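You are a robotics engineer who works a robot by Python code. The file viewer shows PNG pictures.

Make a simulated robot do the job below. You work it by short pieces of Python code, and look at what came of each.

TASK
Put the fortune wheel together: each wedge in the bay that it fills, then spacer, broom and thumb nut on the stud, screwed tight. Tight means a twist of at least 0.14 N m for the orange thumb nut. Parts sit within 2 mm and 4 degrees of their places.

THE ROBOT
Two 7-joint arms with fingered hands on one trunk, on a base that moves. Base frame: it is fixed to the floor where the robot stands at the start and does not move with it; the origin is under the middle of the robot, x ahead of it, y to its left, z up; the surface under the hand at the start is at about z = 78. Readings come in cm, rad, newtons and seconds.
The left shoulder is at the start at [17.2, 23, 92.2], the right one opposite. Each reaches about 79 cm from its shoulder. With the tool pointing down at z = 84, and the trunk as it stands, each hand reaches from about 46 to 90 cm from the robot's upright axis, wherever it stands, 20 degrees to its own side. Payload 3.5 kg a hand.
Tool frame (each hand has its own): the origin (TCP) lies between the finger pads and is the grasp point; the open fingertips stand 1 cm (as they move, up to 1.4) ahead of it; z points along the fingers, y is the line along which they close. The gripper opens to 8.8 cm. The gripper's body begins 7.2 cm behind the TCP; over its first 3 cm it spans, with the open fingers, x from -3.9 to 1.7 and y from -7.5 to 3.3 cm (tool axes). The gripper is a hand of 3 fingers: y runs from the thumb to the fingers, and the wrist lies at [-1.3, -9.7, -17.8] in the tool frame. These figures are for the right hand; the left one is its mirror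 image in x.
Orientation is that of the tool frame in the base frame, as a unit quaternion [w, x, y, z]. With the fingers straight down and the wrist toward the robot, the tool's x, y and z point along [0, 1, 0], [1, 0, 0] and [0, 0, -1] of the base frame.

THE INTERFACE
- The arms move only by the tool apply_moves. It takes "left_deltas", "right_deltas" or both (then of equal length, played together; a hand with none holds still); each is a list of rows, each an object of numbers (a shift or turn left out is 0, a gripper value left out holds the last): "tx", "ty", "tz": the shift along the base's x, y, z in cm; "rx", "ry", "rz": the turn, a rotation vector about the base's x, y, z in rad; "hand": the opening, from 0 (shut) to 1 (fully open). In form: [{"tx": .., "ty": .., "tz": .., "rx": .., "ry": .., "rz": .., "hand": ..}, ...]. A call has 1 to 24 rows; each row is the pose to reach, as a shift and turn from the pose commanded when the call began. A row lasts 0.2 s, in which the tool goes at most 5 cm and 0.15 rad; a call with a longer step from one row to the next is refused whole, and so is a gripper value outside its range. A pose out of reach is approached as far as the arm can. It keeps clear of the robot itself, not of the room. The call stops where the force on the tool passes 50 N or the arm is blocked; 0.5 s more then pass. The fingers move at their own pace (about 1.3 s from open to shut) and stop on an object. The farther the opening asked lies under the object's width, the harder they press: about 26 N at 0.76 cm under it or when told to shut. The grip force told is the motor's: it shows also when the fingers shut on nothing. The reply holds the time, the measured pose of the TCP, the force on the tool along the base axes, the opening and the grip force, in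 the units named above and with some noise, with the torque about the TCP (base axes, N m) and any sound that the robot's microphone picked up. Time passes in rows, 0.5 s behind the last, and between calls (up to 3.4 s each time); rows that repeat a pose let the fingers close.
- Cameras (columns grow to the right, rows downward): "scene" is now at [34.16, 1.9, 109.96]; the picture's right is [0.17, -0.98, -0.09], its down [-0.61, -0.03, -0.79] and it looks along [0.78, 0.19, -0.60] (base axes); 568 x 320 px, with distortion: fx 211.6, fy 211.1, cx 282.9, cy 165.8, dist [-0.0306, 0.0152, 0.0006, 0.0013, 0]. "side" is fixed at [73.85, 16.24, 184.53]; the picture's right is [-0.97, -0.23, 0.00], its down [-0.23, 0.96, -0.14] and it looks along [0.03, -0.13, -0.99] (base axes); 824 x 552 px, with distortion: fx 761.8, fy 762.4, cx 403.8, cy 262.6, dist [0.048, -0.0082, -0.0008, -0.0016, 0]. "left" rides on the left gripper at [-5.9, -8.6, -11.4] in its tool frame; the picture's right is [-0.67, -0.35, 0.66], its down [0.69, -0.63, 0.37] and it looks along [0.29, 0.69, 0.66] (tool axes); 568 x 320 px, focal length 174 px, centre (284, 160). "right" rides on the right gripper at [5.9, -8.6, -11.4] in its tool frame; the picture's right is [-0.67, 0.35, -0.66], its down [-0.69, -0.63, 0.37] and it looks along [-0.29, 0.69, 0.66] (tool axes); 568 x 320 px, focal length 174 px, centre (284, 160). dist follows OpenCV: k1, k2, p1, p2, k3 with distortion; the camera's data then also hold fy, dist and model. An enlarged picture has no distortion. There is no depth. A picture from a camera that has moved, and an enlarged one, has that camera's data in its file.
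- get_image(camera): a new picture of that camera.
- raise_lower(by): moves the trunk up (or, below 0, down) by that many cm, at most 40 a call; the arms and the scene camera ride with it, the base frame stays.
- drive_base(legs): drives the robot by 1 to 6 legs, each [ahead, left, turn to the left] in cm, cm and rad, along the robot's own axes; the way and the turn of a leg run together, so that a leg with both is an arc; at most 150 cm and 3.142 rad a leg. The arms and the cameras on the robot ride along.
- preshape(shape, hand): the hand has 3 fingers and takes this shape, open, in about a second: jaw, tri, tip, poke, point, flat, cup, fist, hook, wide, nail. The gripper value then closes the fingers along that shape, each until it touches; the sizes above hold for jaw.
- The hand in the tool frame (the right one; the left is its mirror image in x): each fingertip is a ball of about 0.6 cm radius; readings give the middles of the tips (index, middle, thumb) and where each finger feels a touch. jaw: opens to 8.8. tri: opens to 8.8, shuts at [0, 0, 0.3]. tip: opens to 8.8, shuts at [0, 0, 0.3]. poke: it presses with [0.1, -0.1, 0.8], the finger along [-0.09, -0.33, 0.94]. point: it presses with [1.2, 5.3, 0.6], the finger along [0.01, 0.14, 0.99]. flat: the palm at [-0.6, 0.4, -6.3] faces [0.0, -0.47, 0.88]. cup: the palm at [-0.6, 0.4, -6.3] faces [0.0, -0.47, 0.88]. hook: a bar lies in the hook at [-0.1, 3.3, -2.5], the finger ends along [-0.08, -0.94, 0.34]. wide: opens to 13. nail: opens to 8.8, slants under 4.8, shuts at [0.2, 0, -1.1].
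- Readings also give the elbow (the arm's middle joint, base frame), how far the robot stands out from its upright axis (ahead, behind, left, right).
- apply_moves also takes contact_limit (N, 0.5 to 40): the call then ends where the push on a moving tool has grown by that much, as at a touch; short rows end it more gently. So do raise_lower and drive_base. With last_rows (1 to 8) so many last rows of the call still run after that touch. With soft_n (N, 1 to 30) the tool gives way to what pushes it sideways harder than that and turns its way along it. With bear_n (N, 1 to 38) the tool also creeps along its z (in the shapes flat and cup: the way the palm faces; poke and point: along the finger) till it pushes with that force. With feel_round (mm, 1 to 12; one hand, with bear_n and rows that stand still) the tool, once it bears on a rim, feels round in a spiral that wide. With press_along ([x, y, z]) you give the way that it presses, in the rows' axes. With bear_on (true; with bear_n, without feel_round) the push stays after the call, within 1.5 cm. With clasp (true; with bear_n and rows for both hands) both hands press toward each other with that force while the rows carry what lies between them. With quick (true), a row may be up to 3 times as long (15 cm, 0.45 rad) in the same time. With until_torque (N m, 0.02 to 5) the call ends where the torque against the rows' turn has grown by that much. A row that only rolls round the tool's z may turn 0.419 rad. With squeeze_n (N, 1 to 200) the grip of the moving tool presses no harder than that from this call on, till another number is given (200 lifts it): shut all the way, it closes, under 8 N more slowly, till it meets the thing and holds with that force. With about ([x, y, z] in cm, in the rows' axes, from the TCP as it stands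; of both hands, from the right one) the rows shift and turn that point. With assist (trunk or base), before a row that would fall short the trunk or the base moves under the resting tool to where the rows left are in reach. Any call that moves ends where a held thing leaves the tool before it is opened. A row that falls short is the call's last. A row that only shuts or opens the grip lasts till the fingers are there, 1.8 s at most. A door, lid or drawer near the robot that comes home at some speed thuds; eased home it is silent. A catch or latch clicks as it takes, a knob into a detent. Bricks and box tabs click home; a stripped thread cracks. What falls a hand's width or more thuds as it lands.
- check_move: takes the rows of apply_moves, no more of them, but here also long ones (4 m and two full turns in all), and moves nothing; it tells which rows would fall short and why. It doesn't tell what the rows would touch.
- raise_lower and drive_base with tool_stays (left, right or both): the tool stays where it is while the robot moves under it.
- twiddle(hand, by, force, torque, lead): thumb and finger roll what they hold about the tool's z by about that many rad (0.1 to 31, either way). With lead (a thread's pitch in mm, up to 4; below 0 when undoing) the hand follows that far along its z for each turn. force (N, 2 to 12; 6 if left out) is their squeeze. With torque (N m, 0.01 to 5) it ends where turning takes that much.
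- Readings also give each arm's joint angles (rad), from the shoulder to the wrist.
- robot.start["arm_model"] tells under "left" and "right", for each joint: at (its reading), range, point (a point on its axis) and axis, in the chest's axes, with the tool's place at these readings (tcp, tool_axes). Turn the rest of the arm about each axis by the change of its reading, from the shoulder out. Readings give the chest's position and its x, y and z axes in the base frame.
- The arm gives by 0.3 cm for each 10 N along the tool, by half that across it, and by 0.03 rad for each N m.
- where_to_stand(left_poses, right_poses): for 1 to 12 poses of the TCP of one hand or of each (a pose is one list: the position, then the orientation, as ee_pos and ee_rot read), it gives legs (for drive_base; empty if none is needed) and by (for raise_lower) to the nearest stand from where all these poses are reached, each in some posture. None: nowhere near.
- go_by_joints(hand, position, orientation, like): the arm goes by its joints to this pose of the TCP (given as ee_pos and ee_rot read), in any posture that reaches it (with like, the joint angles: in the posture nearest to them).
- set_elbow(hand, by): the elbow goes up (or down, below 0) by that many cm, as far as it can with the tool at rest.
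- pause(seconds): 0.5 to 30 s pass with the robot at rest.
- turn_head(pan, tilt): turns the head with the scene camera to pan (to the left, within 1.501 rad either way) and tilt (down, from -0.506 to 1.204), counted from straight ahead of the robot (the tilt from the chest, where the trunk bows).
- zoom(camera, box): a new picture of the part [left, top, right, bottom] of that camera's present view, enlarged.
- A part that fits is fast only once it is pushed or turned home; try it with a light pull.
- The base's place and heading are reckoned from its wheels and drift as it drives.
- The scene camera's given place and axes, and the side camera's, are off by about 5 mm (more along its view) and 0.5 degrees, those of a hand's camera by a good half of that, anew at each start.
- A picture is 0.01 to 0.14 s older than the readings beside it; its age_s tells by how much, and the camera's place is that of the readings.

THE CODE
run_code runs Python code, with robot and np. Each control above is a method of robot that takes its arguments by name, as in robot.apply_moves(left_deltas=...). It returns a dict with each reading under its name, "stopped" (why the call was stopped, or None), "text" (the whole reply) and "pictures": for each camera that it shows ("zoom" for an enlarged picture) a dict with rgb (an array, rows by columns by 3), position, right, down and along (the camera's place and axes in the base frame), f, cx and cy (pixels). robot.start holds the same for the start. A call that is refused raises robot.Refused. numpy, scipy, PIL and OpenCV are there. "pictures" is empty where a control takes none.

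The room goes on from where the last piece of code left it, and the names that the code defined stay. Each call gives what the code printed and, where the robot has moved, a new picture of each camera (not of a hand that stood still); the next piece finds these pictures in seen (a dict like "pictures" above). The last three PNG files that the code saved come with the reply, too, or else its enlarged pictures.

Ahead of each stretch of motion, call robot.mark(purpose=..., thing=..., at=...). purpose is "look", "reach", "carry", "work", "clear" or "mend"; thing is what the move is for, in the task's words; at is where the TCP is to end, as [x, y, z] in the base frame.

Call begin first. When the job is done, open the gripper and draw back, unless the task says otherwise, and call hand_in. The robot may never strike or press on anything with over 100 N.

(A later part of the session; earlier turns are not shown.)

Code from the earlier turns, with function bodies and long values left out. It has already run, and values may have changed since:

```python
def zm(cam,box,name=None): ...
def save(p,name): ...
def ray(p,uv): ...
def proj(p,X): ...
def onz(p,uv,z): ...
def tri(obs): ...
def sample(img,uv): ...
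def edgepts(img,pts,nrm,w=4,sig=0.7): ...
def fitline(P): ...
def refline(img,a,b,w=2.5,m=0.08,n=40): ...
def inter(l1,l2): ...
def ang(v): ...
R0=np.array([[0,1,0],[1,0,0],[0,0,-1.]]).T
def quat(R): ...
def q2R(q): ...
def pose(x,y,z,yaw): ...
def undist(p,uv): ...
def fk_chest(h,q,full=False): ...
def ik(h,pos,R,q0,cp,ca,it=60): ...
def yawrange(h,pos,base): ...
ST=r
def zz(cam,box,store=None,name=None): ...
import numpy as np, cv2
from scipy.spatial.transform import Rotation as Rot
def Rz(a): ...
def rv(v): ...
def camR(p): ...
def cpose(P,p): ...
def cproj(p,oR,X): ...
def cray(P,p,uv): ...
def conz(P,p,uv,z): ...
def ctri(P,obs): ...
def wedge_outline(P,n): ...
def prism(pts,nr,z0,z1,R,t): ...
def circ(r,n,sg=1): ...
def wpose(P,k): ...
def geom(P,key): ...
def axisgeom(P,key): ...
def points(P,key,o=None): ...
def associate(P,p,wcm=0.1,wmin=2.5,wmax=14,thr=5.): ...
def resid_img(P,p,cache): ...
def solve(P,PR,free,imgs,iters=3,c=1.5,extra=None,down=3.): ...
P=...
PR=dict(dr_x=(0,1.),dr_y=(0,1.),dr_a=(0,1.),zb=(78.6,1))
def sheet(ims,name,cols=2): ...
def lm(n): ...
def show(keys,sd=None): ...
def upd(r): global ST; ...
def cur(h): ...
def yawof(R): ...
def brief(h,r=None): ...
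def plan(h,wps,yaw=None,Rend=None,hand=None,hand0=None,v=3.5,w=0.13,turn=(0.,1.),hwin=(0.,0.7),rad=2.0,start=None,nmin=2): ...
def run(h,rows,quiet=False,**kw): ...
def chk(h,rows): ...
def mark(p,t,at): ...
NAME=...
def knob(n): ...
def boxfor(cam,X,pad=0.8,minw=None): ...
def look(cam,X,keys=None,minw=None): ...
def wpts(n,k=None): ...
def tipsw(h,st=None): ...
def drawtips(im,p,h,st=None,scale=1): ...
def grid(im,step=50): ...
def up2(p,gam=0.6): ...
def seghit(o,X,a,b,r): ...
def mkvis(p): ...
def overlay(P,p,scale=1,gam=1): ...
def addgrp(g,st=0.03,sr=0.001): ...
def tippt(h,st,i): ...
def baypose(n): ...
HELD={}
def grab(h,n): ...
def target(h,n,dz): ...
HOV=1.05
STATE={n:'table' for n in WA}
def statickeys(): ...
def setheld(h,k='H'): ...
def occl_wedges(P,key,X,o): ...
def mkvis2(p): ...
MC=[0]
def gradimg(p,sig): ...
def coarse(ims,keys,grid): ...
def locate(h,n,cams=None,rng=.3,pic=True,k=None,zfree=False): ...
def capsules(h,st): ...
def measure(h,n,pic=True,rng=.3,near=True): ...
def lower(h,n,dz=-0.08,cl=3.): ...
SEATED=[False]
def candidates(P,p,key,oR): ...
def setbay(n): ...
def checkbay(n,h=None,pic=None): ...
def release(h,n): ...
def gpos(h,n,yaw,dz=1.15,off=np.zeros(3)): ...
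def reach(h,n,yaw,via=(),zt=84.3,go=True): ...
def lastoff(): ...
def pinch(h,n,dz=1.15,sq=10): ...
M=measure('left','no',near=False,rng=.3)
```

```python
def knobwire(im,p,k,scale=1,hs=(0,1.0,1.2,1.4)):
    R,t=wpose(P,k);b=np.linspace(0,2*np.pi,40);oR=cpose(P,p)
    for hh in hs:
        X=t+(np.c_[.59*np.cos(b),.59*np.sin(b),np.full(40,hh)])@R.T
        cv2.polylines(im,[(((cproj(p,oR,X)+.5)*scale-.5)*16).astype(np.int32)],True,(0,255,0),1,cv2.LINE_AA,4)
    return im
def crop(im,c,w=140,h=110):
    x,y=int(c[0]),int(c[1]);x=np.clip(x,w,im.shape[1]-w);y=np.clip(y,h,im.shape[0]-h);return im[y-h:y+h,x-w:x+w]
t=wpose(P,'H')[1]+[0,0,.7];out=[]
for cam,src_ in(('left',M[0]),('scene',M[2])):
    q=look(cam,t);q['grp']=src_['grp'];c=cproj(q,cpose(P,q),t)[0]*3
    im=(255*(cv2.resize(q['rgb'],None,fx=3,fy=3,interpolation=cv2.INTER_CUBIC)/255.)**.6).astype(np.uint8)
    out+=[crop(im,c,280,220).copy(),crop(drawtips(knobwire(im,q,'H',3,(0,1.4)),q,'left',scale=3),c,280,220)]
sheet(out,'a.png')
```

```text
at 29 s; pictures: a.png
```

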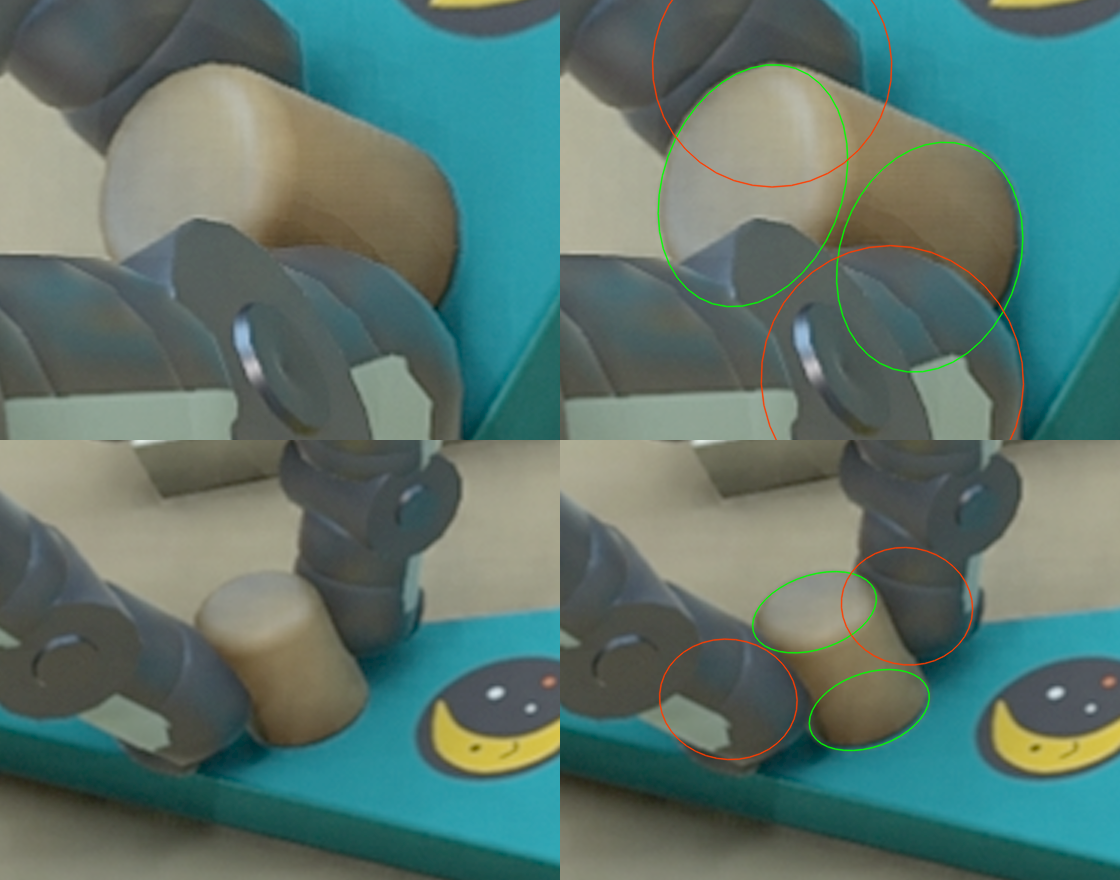

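```python
P['hk']=1.45
P.update(sp_x=93.1,sp_y=7.6,sp_z=80.7,nut_x=94.7,nut_y=1.3,nut_z=80.3)
LOOSE=dict(sp=1.0,nut=1.4)
def obstacles(skip=None):
    O=[('stud',P['cx'],P['cy'],.4,P['zst']),('wheel',P['cx'],P['cy'],11.25,P['zh'])]
    for n,s in STATE.items():
        if n==skip or s=='hand':continue
        t=wpose(P,n if s=='table' else n+'@bay')[1];O.append((n,t[0],t[1],.6,t[2]+1.5))
    for k,r in LOOSE.items(): O.append((k,P[k+'_x'],P[k+'_y'],r,P[k+'_z']))
    return O
def clearance(h,rows,skip=None,held=True,tips=None):
    p0,Rs=cur(h);best={};prev=np.zeros(6);O=obstacles(skip)
    for row in rows:
        x=np.array([row.get(k,0.) for k in('tx','ty','tz','rx','ry','rz')])
        for f in(.25,.5,.75,1):
            y=prev+(x-prev)*f;p=p0+y[:3];R=Rot.from_rotvec(y[3:]).as_matrix()@Rs;S=[]
            if held and h in HELD and STATE.get(HELD[h]['n'])=='hand':
                H=HELD[h];o=wedge_outline(P,H['n'])[0];o=np.vstack([o,o*.7,o*.4]);X=np.c_[o,np.full(len(o),-P['wt'])]@(R@H['R']).T+p+R@H['t'];S.append(('held',X,0.))
            st=dict(ST);st[h+'_ee_pos']=p;st[h+'_ee_rot']=quat(R)
            if tips is not None: st[h+'_fingertips']=tips
            for a,b,r in capsules(h,st)[0][:-3]: S.append(('hand',a+np.linspace(0,1,6)[:,None]*(b-a),r-.28))
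            for nm,X,r in S:
                for on,ox,oy,orad,oz in O:
                    dl=np.hypot(X[:,0]-ox,X[:,1]-oy)-orad;dz=X[:,2]-oz
                    d=(np.where((dl>0)&(dz>0),np.hypot(dl,dz),np.maximum(dl,dz))-r).min()
                    best[nm+'-'+on]=min(best.get(nm+'-'+on,99),d)
        prev=x
    return {k:round(float(v),2) for k,v in sorted(best.items(),key=lambda kv:kv[1])[:5]}
def carry(h,n,via=(),zt=84.7,go=True,v=2.6,turn=None,minc=.25):
    pt,Rt=target(h,n,HOV);p,R=cur(h)
    wps=[[p[0],p[1],zt]]+[[x[0],x[1],zt] for x in via]+[[pt[0],pt[1],zt],pt]
    L=sum(np.linalg.norm(np.array(b)-a) for a,b in zip([p]+wps[:-1],wps))
    rows=plan(h,wps,Rend=Rt,v=v,rad=1.1,turn=turn or (2.2/L,1-3.5/L),w=.135)
    cl=clearance(h,rows);print(len(rows),'rows; end yaw %.1f'%yawof(Rt),cl)
    c=robot.check_move(**{h+'_deltas':rows[:24]})['text']
    if not c.startswith('every row is in reach') or len(rows)>24 or min(cl.values())<minc: print(c);return rows,False
    if not go: return rows,False
    mark('carry',NAME[n],pt-[0,0,HOV]);r=run(h,rows);return rows,r['stopped'] is None
rows,ok=carry('left','no',via=[(82,14)])
if ok: M=measure('left','no',rng=.225)
```

```text
12 rows; end yaw 37.4 {'held-wheel': 0.26, 'held-stud': 1.42, 'hand-wheel': 1.42, 'hand-stud': 2.64, 'held-riches': 2.64}
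left t 32.9 stop None pos [82.63  5.85 82.98] yaw 37.02 z [ 0.011  0.004 -1.   ] F [-0.4, -0.3, -0.3] T [-0.01, 0.03, 0.02] w 0.7 gf 10.3 tips [[-0.15, 0.79, 0.32], [0.63, -0.23, -4.97], [-0.02, -1.12, 0.21]]
    left_touch: [[-0.07, 0.46, 0.29], -, [-0.06, -0.67, 0.18]] | left joints allow a turn about the tool's z of: [2.793, -0.873]
wedge-bay: radial 0.220 tang -0.014 dz 1.076 ang 0.19 roll 0.97 pitch 1.11 deg | sd [0.02  0.016 0.029 0.261 0.009 0.006] med 0.35 1207
   hand cam off [ 0.064 -0.073  0.031] [-0.001 -0.001  0.   ] scene off [ 0.007 -0.01   0.001] in hand [-0.212  0.126  1.239] [-0.029  0.008 -1.   ] az 145.54
at 33 s; pictures: scene, left, side, a.png
```

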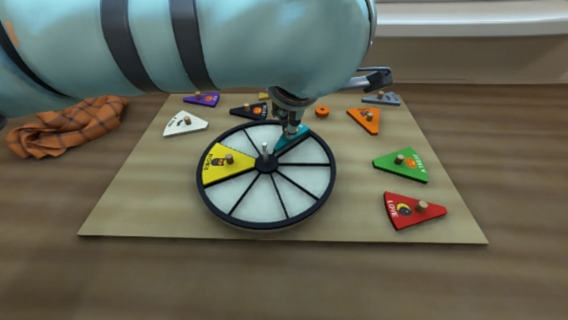

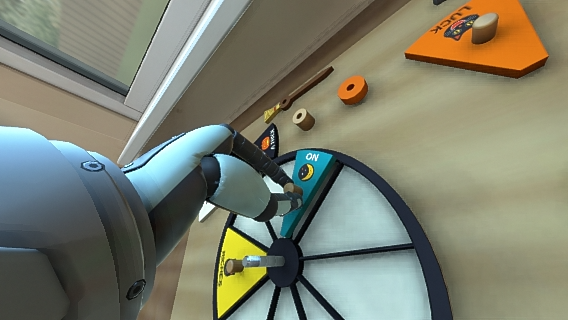

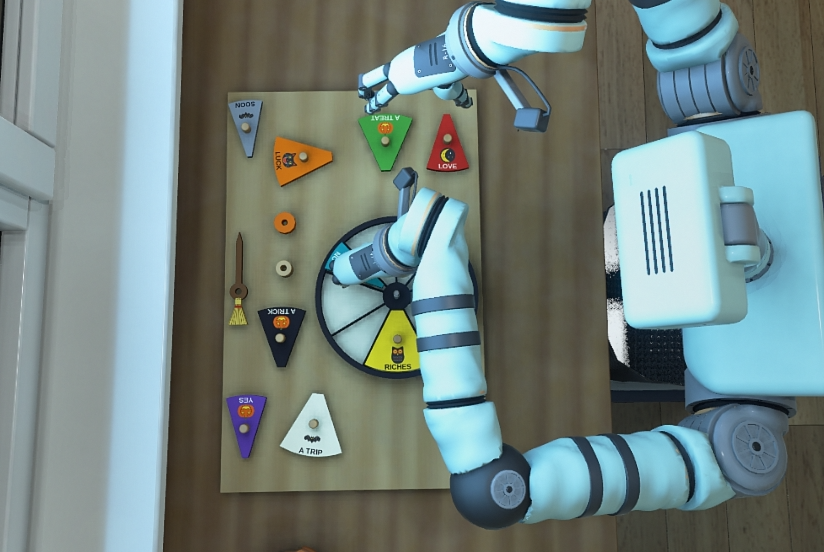

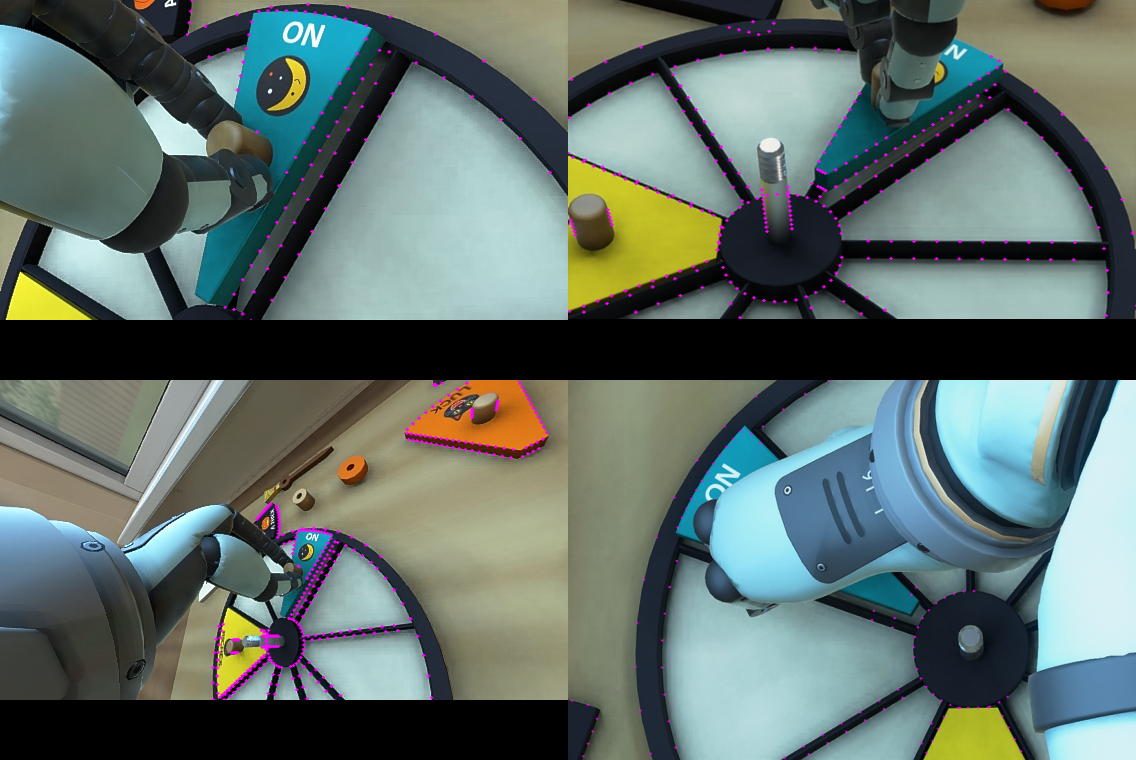

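```python
def err(n):
    a,t=baypose(n);Rw,tw=wpose(P,'H');e=Rz(a).T@(tw-t);da=(P['H_a']-a+180)%360-180;tl=Rz(a).T@np.degrees([P['H_rx'],P['H_ry'],0]);return e,da,tl
def align(h,n,dz=.97):
    pt,Rt=target(h,n,dz);p,R=cur(h);rvv=Rot.from_matrix(Rt@R.T).as_rotvec();d=pt-p;m=max(2,int(np.ceil(np.linalg.norm(rvv)/.1)))
    return run(h,[dict(zip(('tx','ty','tz','rx','ry','rz'),[float(x)*j/m for x in(*d,*rvv)])) for j in range(1,m+1)],quiet=True)
def insert(h,n):
    for it in range(2):
        e,da,tl=err(n)
        if max(abs(e[0]),abs(e[1]))<(.12 if it==0 else .15) and abs(da)<1.5 and np.abs(tl).max()<2.5: break
        align(h,n);measure(h,n,rng=0)
    lower(h,n);SEATED[0]=True
    try: M=measure(h,n,rng=0)
    finally: SEATED[0]=False
    return M
M=insert('left','no')
```

```text
wedge-bay: radial 0.003 tang 0.070 dz 0.928 ang 0.19 roll 0.06 pitch 0.08 deg | sd [0.018 0.015 0.028 0.25  0.008 0.005] med 0.34 1197
   hand cam off [ 0.066 -0.095  0.052] [-0.001  0.001 -0.   ] scene off [ 0.008 -0.012  0.001] in hand [-0.19  0.04  1.22] [-0.029  0.007 -1.   ] az 145.53
to [82.493  5.997 81.802]
left t 34.9 stop None pos [82.46  5.91 81.94] yaw 37.03 z [ 0.022 -0.018 -1.   ] F [1.5, 0.9, 1.5] T [0.0, -0.01, 0.0] w 0.65 gf 9.8 tips [[-0.15, 0.79, 0.32], [0.63, -0.23, -4.97], [-0.02, -1.12, 0.21]]
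    left_touch: [[-0.08, 0.48, 0.26], -, [-0.11, -0.68, 0.25]] | left joints allow a turn about the tool's z of: [2.793, -0.873]
wedge-bay: radial 0.013 tang -0.052 dz -0.003 ang -0.07 roll 0.57 pitch -0.15 deg | sd [0.014 0.013 0.023 0.212 0.009 0.006] med 0.36 1047
   hand cam off [ 0.091 -0.164 -0.17 ] [-0.     0.    -0.001] scene off [ 0.018 -0.002  0.   ] in hand [-0.181  0.082  1.281] [-0.031 -0.003 -1.   ] az 145.80
at 35 s; pictures: scene, left, side, a.png
```

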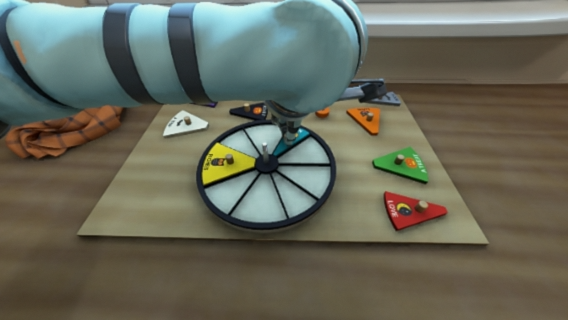

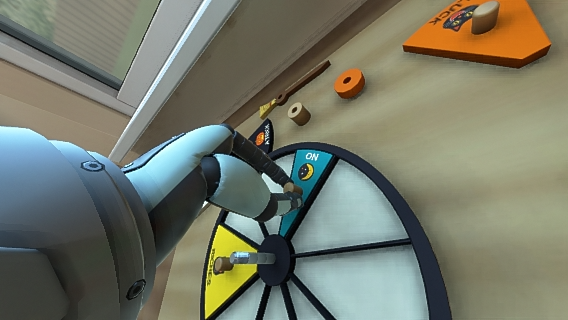

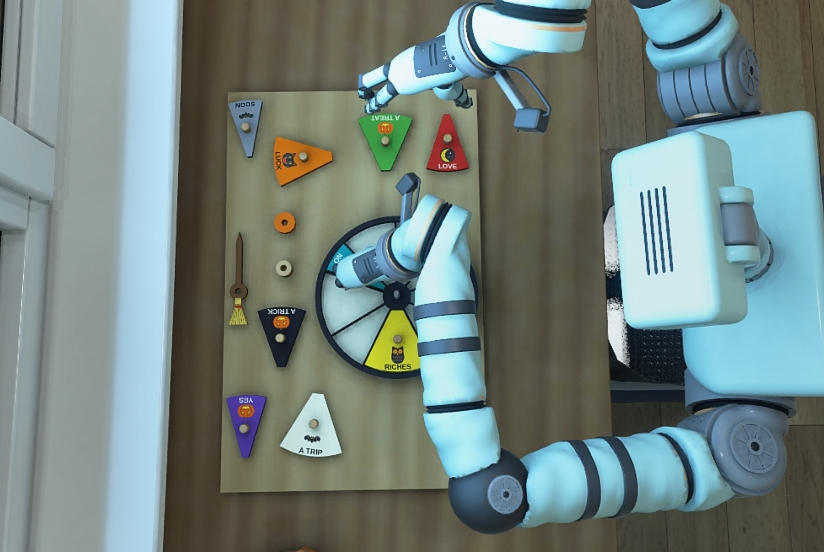

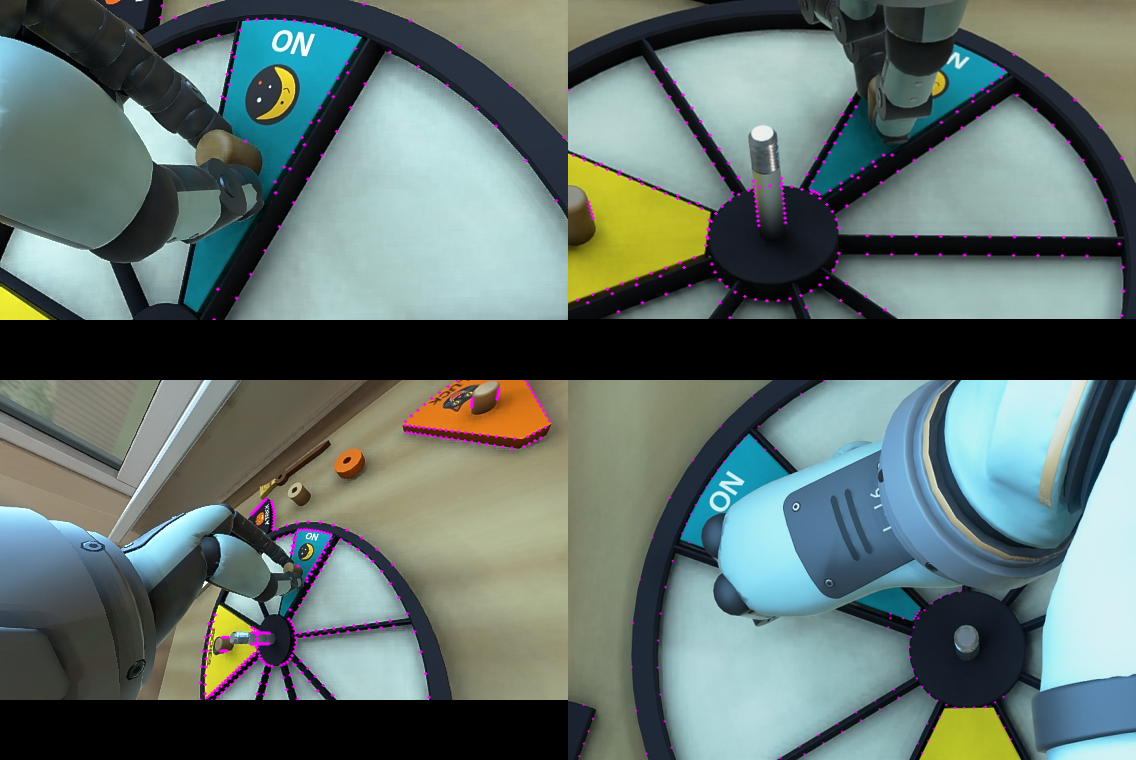

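```python
OPEN={'left':[[0.03,1.75,.45],[.75,-.3,-4.],[0,-1.9,.3]],'right':[[-0.03,1.75,.45],[-.75,-.3,-4.],[0,-1.9,.3]]}
def reach(h,n,yaw,rel=None,via=(),zt=84.0,go=True):
    if rel: setbay(rel)
    p,R=cur(h);g=gpos(h,n,yaw);hv=g+[0,0,1.6]
    wps=[[p[0],p[1],zt]]+[[v[0],v[1],zt] for v in via]+[[g[0],g[1],zt],hv]
    L=sum(np.linalg.norm(np.array(b)-a) for a,b in zip([p]+wps[:-1],wps))
    rows=plan(h,wps,yaw=yaw,v=3.2,rad=1.0,turn=(1.6/L,1-.6/L),w=.14)
    cl=clearance(h,rows,held=False,tips=OPEN[h]);print(len(rows),'rows',cl)
    if rel: rows=[dict(hand=.25)]+rows
    c=robot.check_move(**{h+'_deltas':rows[:24]})['text']
    if not c.startswith('every row is in reach') or len(rows)>24 or min(cl.values())<.15 or not go: print(len(rows),c);return rows,False
    mark('reach',NAME[n],g)
    r=run(h,rows);print('   hover target',hv);return rows,r['stopped'] is None
rows,ok=reach('left','trip',45,rel='no')
if ok:
    I=checkbay('no',pic='b.png');M=locate('left','trip',rng=0)
```

```text
10 rows {'hand-no': 0.47, 'hand-wheel': 0.56, 'hand-trip': 0.83, 'hand-stud': 2.2, 'hand-riches': 4.91}
left t 39.1 stop None pos [83.83 27.2  82.12] yaw 44.82 z [ 0.    -0.004 -1.   ] F [0.5, -0.4, -0.4] T [-0.01, 0.0, 0.01] w 2.25 gf 0.0 tips [[0.1, 1.67, 0.41], [0.72, -0.33, -3.97], [-0.03, -1.84, 0.22]]
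    left joints allow a turn about the tool's z of: [2.443, -1.222]
   hover target [83.818 27.085 82.198]
no in bay: radial 0.003 tang -0.051 dz 0.005 ang -0.03 roll 0.57 pitch -0.22 sd [0.011 0.006 0.016 0.144 0.008 0.005]
trip_x=83.775(0.010) trip_y=27.106(0.011) trip_a=97.239(0.153)
   hand cam off [ 0.087  0.056 -0.041] [ 0.001 -0.001  0.   ] med 0.34
at 39 s; pictures: scene, left, side, b.png, a.png
```

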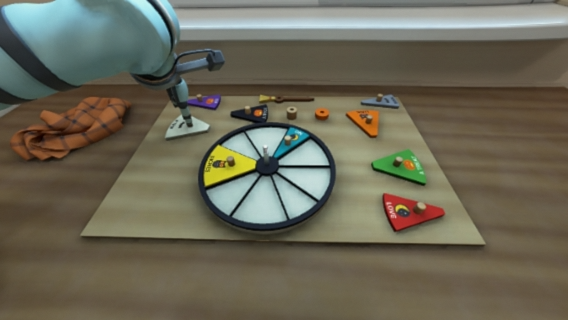

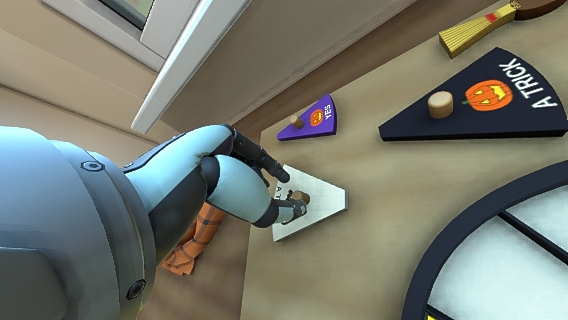

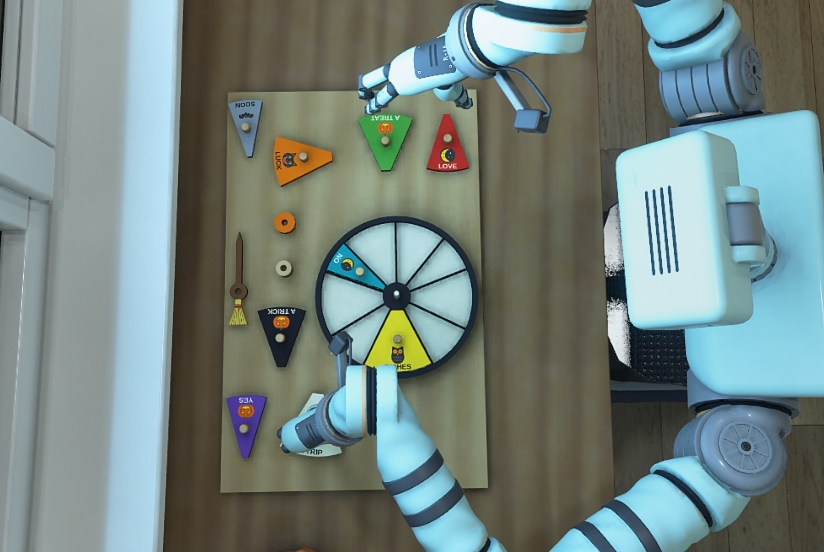

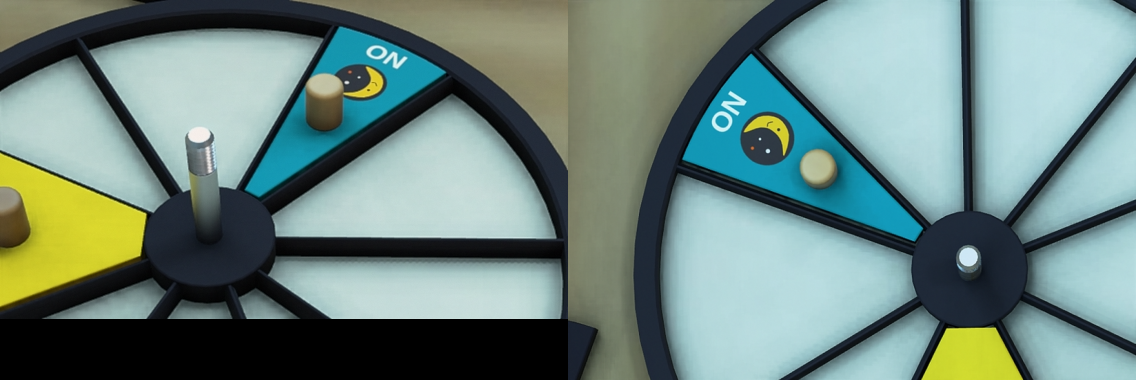

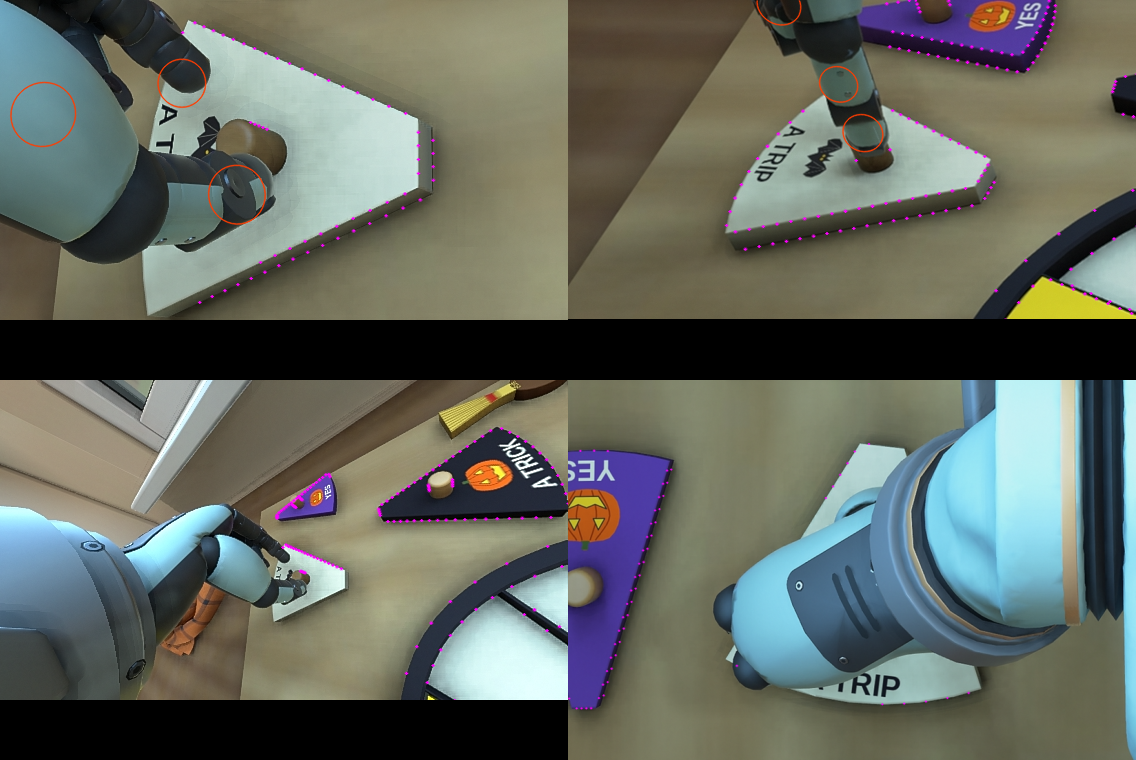

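```python
def pinch(h,n,dz=1.1,sq=10):
    p,R=cur(h);off=lastoff()*[1,1,0];yaw=yawof(R);g=gpos(h,n,yaw,dz,off);d=g-p
    rr=Rot.from_matrix(Rz(yaw)@R0@R.T).as_rotvec();rr=dict(rx=float(rr[0]),ry=float(rr[1]))
    rows=[dict(tx=float(d[0]),ty=float(d[1]),tz=float(d[2]*f),**rr) for f in(.25,.6,.88,1.)]
    r=run(h,rows,contact_limit=3.5,quiet=True)
    p,R=cur(h);d=g-p;print('at grasp: off by',d,r['stopped'])
    if p[2]-g[2]>.35: print('too high');return False
    c=dict(tx=float(d[0]*.7),ty=float(d[1]*.7)) if np.linalg.norm(d[:2])>.12 else {}
    r=run(h,[dict(hand=0.,**c)],squeeze_n=sq)
    grab(h,n);STATE[n]='hand'
    measure(h,n,near=False,rng=.225)
    t=HELD[h]['t'];good=r[h+'_grip_width']>.45 and r[h+'_grasp_force']>3.5 and abs(t[0])<.35 and t[2]<1.4
    print('good' if good else 'CHECK');return good
if pinch('left','trip'):
    rows,ok=carry('left','trip',via=[(85,17)])
    if ok: M=measure('left','trip',rng=.225)
```

```text
at grasp: off by [-0.083  0.052 -0.052] None
left t 41.2 stop None pos [83.74 27.02 80.68] yaw 44.82 z [-0.001  0.007 -1.   ] F [-0.3, -0.1, 2.8] T [0.04, -0.03, 0.02] w 0.75 gf 0.1 tips [[0.03, 0.97, 0.42], [0.72, -0.33, -3.97], [0.02, -1.27, 0.35]]
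    left_mean force: [0.08, 0.31, 2.45] | left_touch: [[-0.3, 1.25, 1.09], -, [0.14, -0.68, 0.3]] | right_mean force: [-0.17, 0.04, -0.27] | left joints allow a turn about the tool's z of: [2.618, -1.222]
wedge-bay: radial 6.779 tang 15.935 dz -1.214 ang 77.60 roll -0.09 pitch -0.11 deg | sd [0.015 0.016 0.021 0.166 0.004 0.005] med 0.33 955
   hand cam off [ 0.133 -0.121 -0.006] [-0.001 -0.001 -0.001] scene off [ 0.015 -0.008  0.002] in hand [ 0.049 -0.01   1.226] [ 0.008  0.003 -1.   ] az 37.68
CHECK
at 41 s; pictures: scene, left, side, a.png
```

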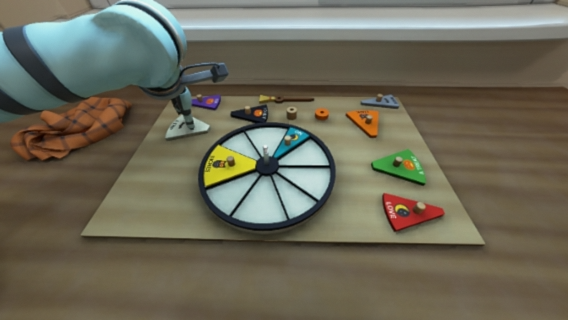

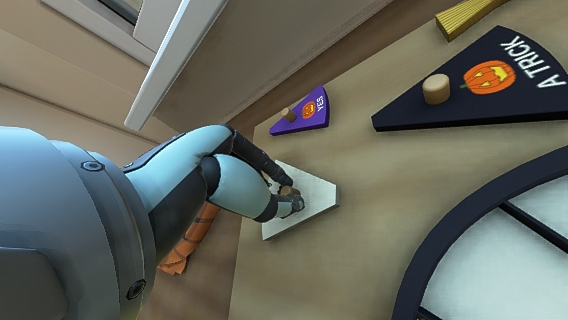

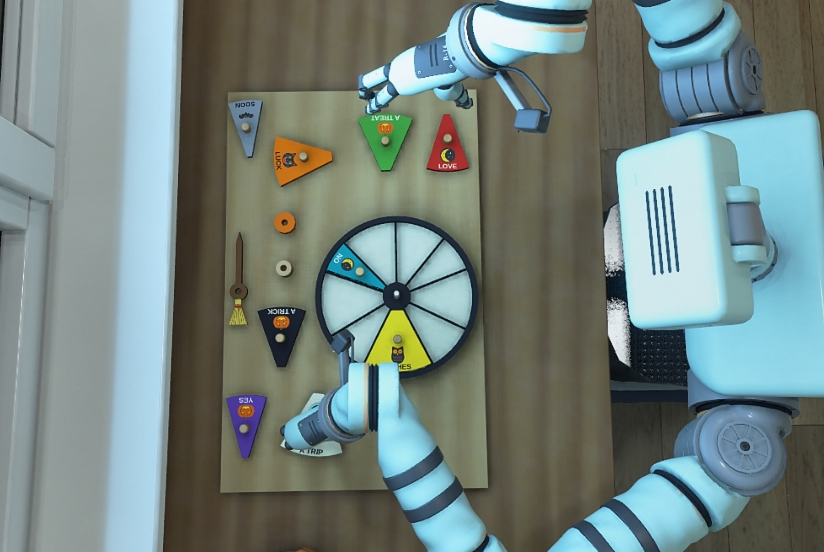

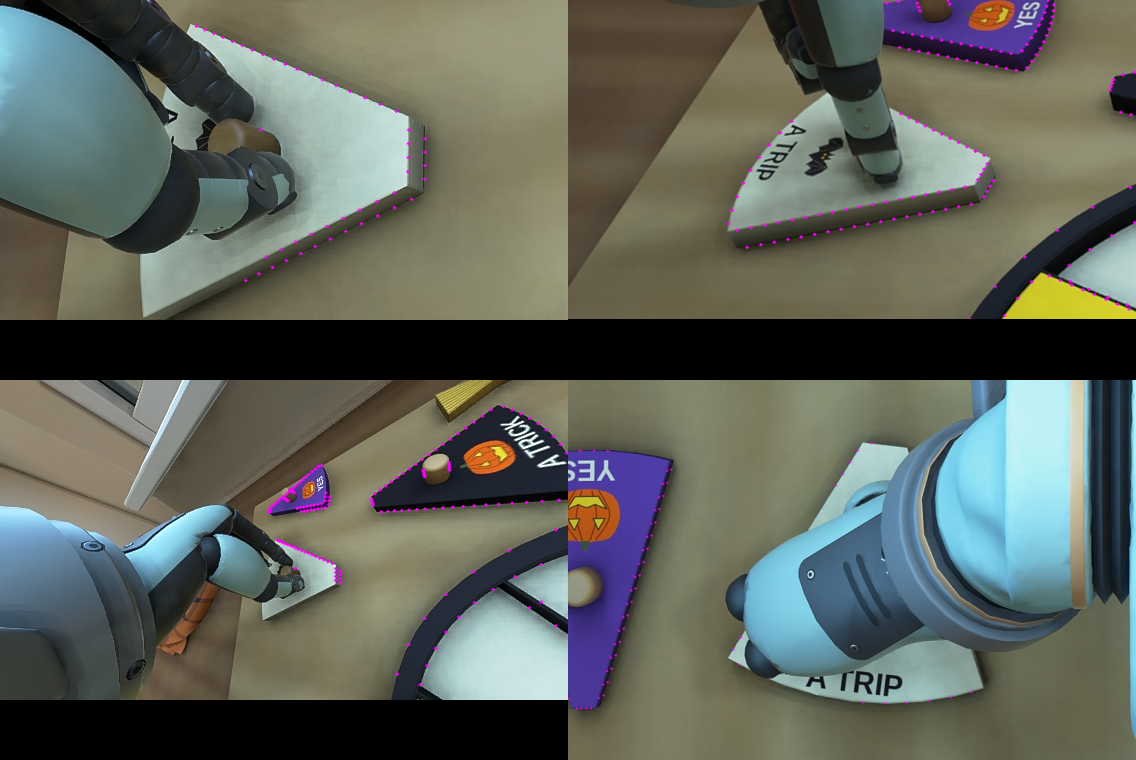

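```python
r=run('left',[dict(tz=.15,hand=0.)]*3,squeeze_n=10)
HELD['left']['t'][2]+=.1
M=measure('left','trip',near=False,rng=.15)
```

```text
left t 42.2 stop None pos [83.77 27.06 80.7 ] yaw 44.82 z [-0.002  0.005 -1.   ] F [-0.8, 0.6, 0.8] T [-0.05, -0.02, 0.03] w 0.46 gf 4.6 tips [[-0.11, 0.71, 0.43], [0.73, -0.31, -4.61], [0.02, -1.27, 0.35]]
    left_mean force: [-0.23, -0.09, 0.04] | left_touch: [[-0.02, 0.36, 0.42], -, [0.08, -0.92, 0.39]] | right_mean force: [0.07, 0.02, 0.15] | left joints allow a turn about the tool's z of: [2.618, -1.222]
wedge-bay: radial 6.732 tang 15.969 dz -1.175 ang 76.30 roll -0.55 pitch 0.12 deg | sd [0.016 0.017 0.022 0.178 0.004 0.005] med 0.35 950
   hand cam off [ 0.135 -0.122 -0.01 ] [-0.001 -0.001 -0.001] scene off [0.013 0.003 0.002] in hand [ 0.094 -0.085  1.207] [ 0.013  0.008 -1.   ] az 38.98
at 42 s; pictures: scene, left, side, a.png
```

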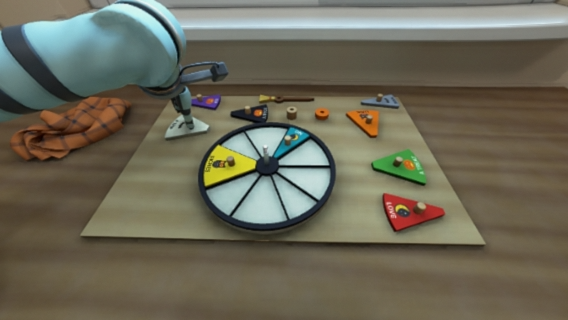

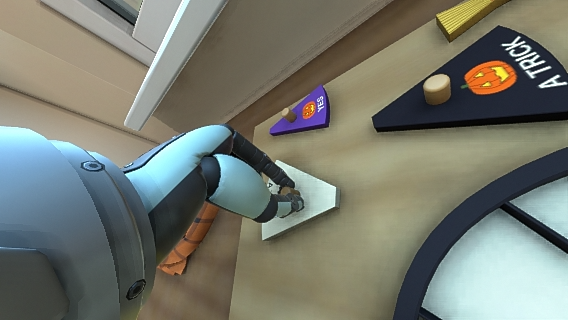

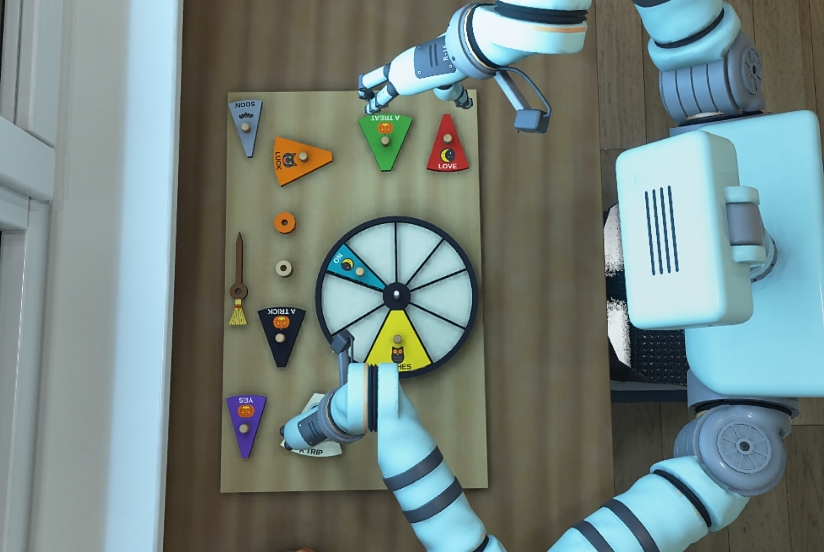

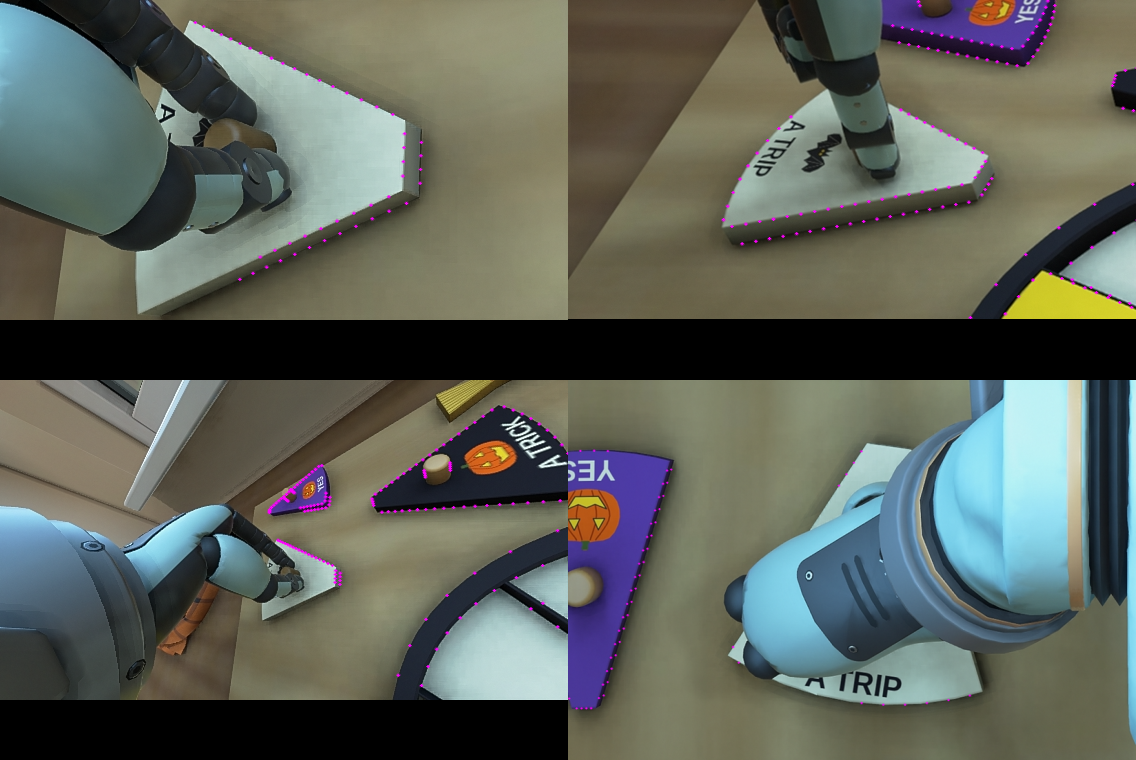

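```python
rows,ok=carry('left','trip',via=[(84.5,17)])
if ok: M=measure('left','trip',rng=.225)
```

```text
14 rows; end yaw -31.5 {'held-wheel': 0.26, 'held-no': 1.0, 'hand-wheel': 1.17, 'held-stud': 1.63, 'held-trick': 1.99}
left t 45.5 stop None pos [82.59  9.49 83.02] yaw -31.44 z [ 0.01   0.003 -1.   ] F [-0.3, 0.3, -0.7] T [0.0, 0.04, -0.01] w 0.52 gf 3.9 tips [[-0.11, 0.71, 0.43], [0.63, -0.36, -4.69], [-0.12, -1.19, 0.28]]
    left_touch: [[-0.02, 0.44, 0.41], -, [0.06, -0.75, 0.23]] | left joints allow a turn about the tool's z of: [1.571, -2.094]
wedge-bay: radial 0.064 tang -0.002 dz 1.119 ang 5.72 roll -0.15 pitch 1.03 deg | sd [0.022 0.008 0.029 0.162 0.01  0.006] med 0.41 1679
   hand cam off [0.114 0.102 0.005] [ 0.001 -0.    -0.001] scene off [ 0.016 -0.007 -0.007] in hand [ 0.305 -0.072  1.235] [ 0.023  0.016 -1.   ] az 33.30
at 45 s; pictures: scene, left, side, a.png
```

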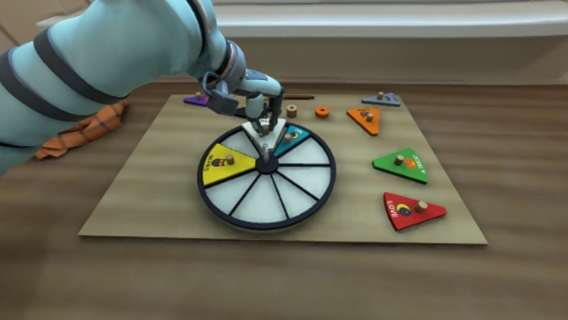

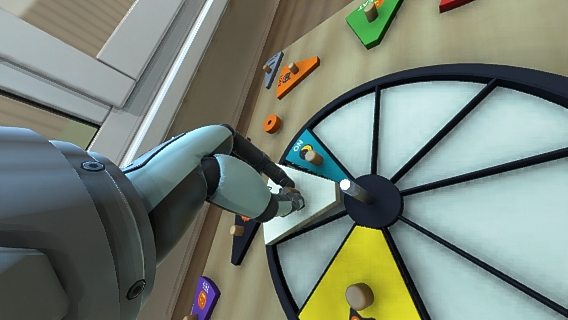

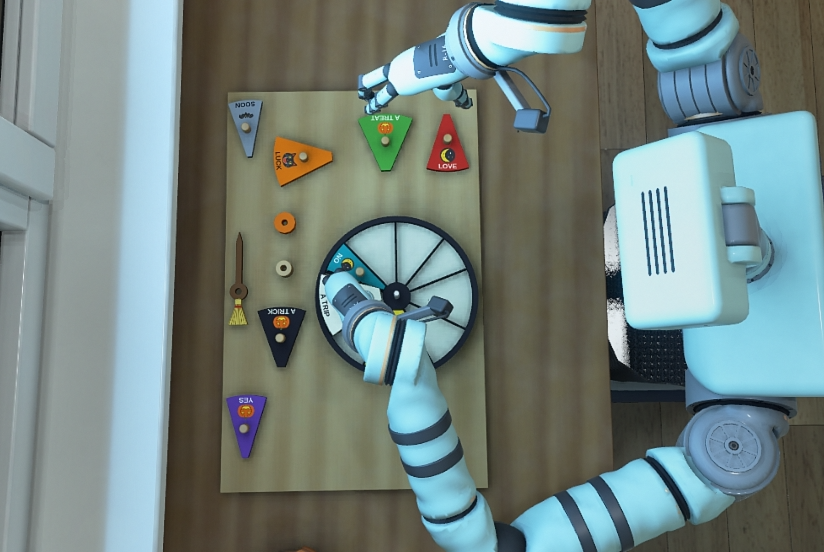

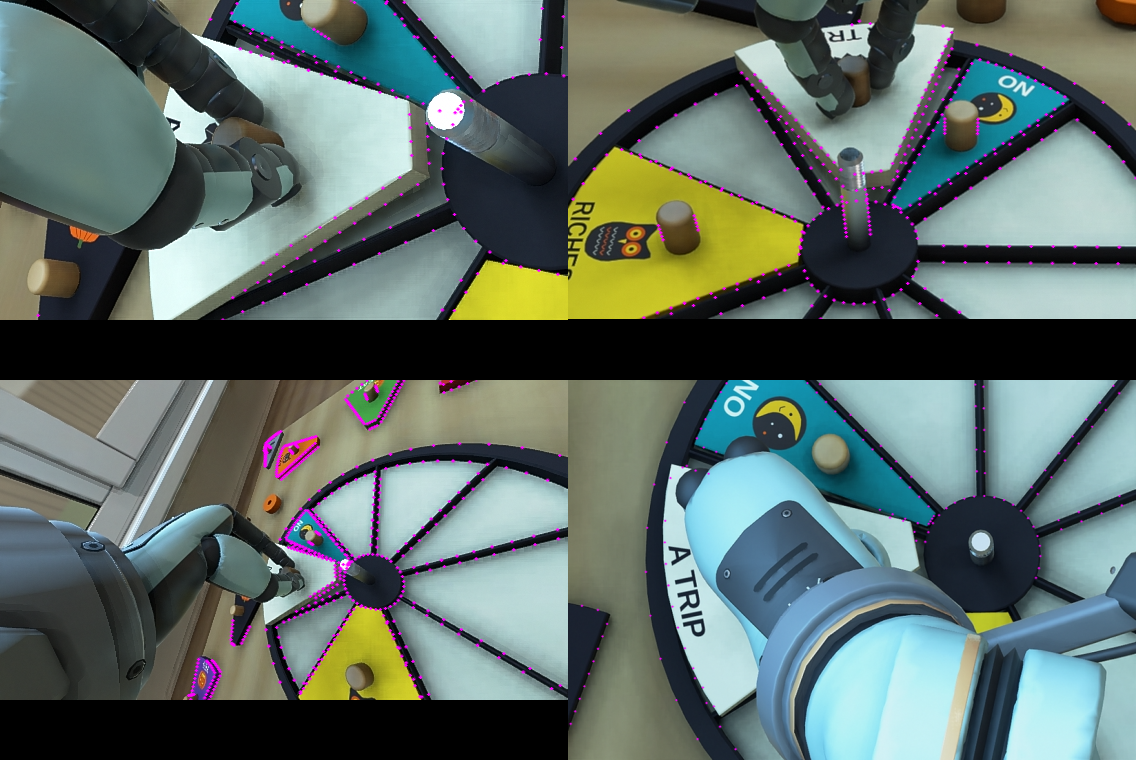

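```python
M=insert('left','trip')
```

```text
wedge-bay: radial 0.114 tang -0.004 dz 1.030 ang -1.00 roll 0.92 pitch -0.01 deg | sd [0.013 0.007 0.024 0.157 0.01  0.005] med 0.43 1678
   hand cam off [ 0.144  0.195 -0.077] [ 0.001 -0.     0.001] scene off [ 0.009 -0.009 -0.004] in hand [ 0.364 -0.096  1.14 ] [ 0.015  0.032 -0.999] az 34.18
to [82.461  9.43  81.725]
left t 48.0 stop stopped in row 5 (left hand): the force on the tool changed by as much as was asked; the commanded pose now lies on the row's line, as far along as the tool got pos [82.31  9.42 81.84] yaw -36.26 z [ 0.031 -0.009 -0.999] F [0.7, 0.3, -0.5] T [0.01, 0.0, 0.01] w 0.57 gf 5.8 tips [[-0.11, 0.71, 0.43], [0.69, -0.21, -4.89], [0.06, -1.22, 0.24]]
    left_touch: [[0.12, 0.38, 0.38], -, [0.06, -0.82, 0.25]] | left joints allow a turn about the tool's z of: [1.571, -2.269] | stopped in row 5 (left hand): the force on the tool changed by as much as was asked; the commanded pose now lies on the row's line, as far along as the tool got
wedge-bay: radial 0.047 tang -0.009 dz 0.022 ang 0.12 roll 0.02 pitch -0.07 deg | sd [0.013 0.008 0.029 0.152 0.012 0.005] med 0.39 1527
   hand cam off [ 0.091  0.168 -0.001] [ 0.001  0.    -0.   ] scene off [ 0.023 -0.005 -0.   ] in hand [0.499 0.055 1.158] [ 0.01   0.03  -0.999] az 34.07
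at 48 s; pictures: scene, left, side, a.png
```

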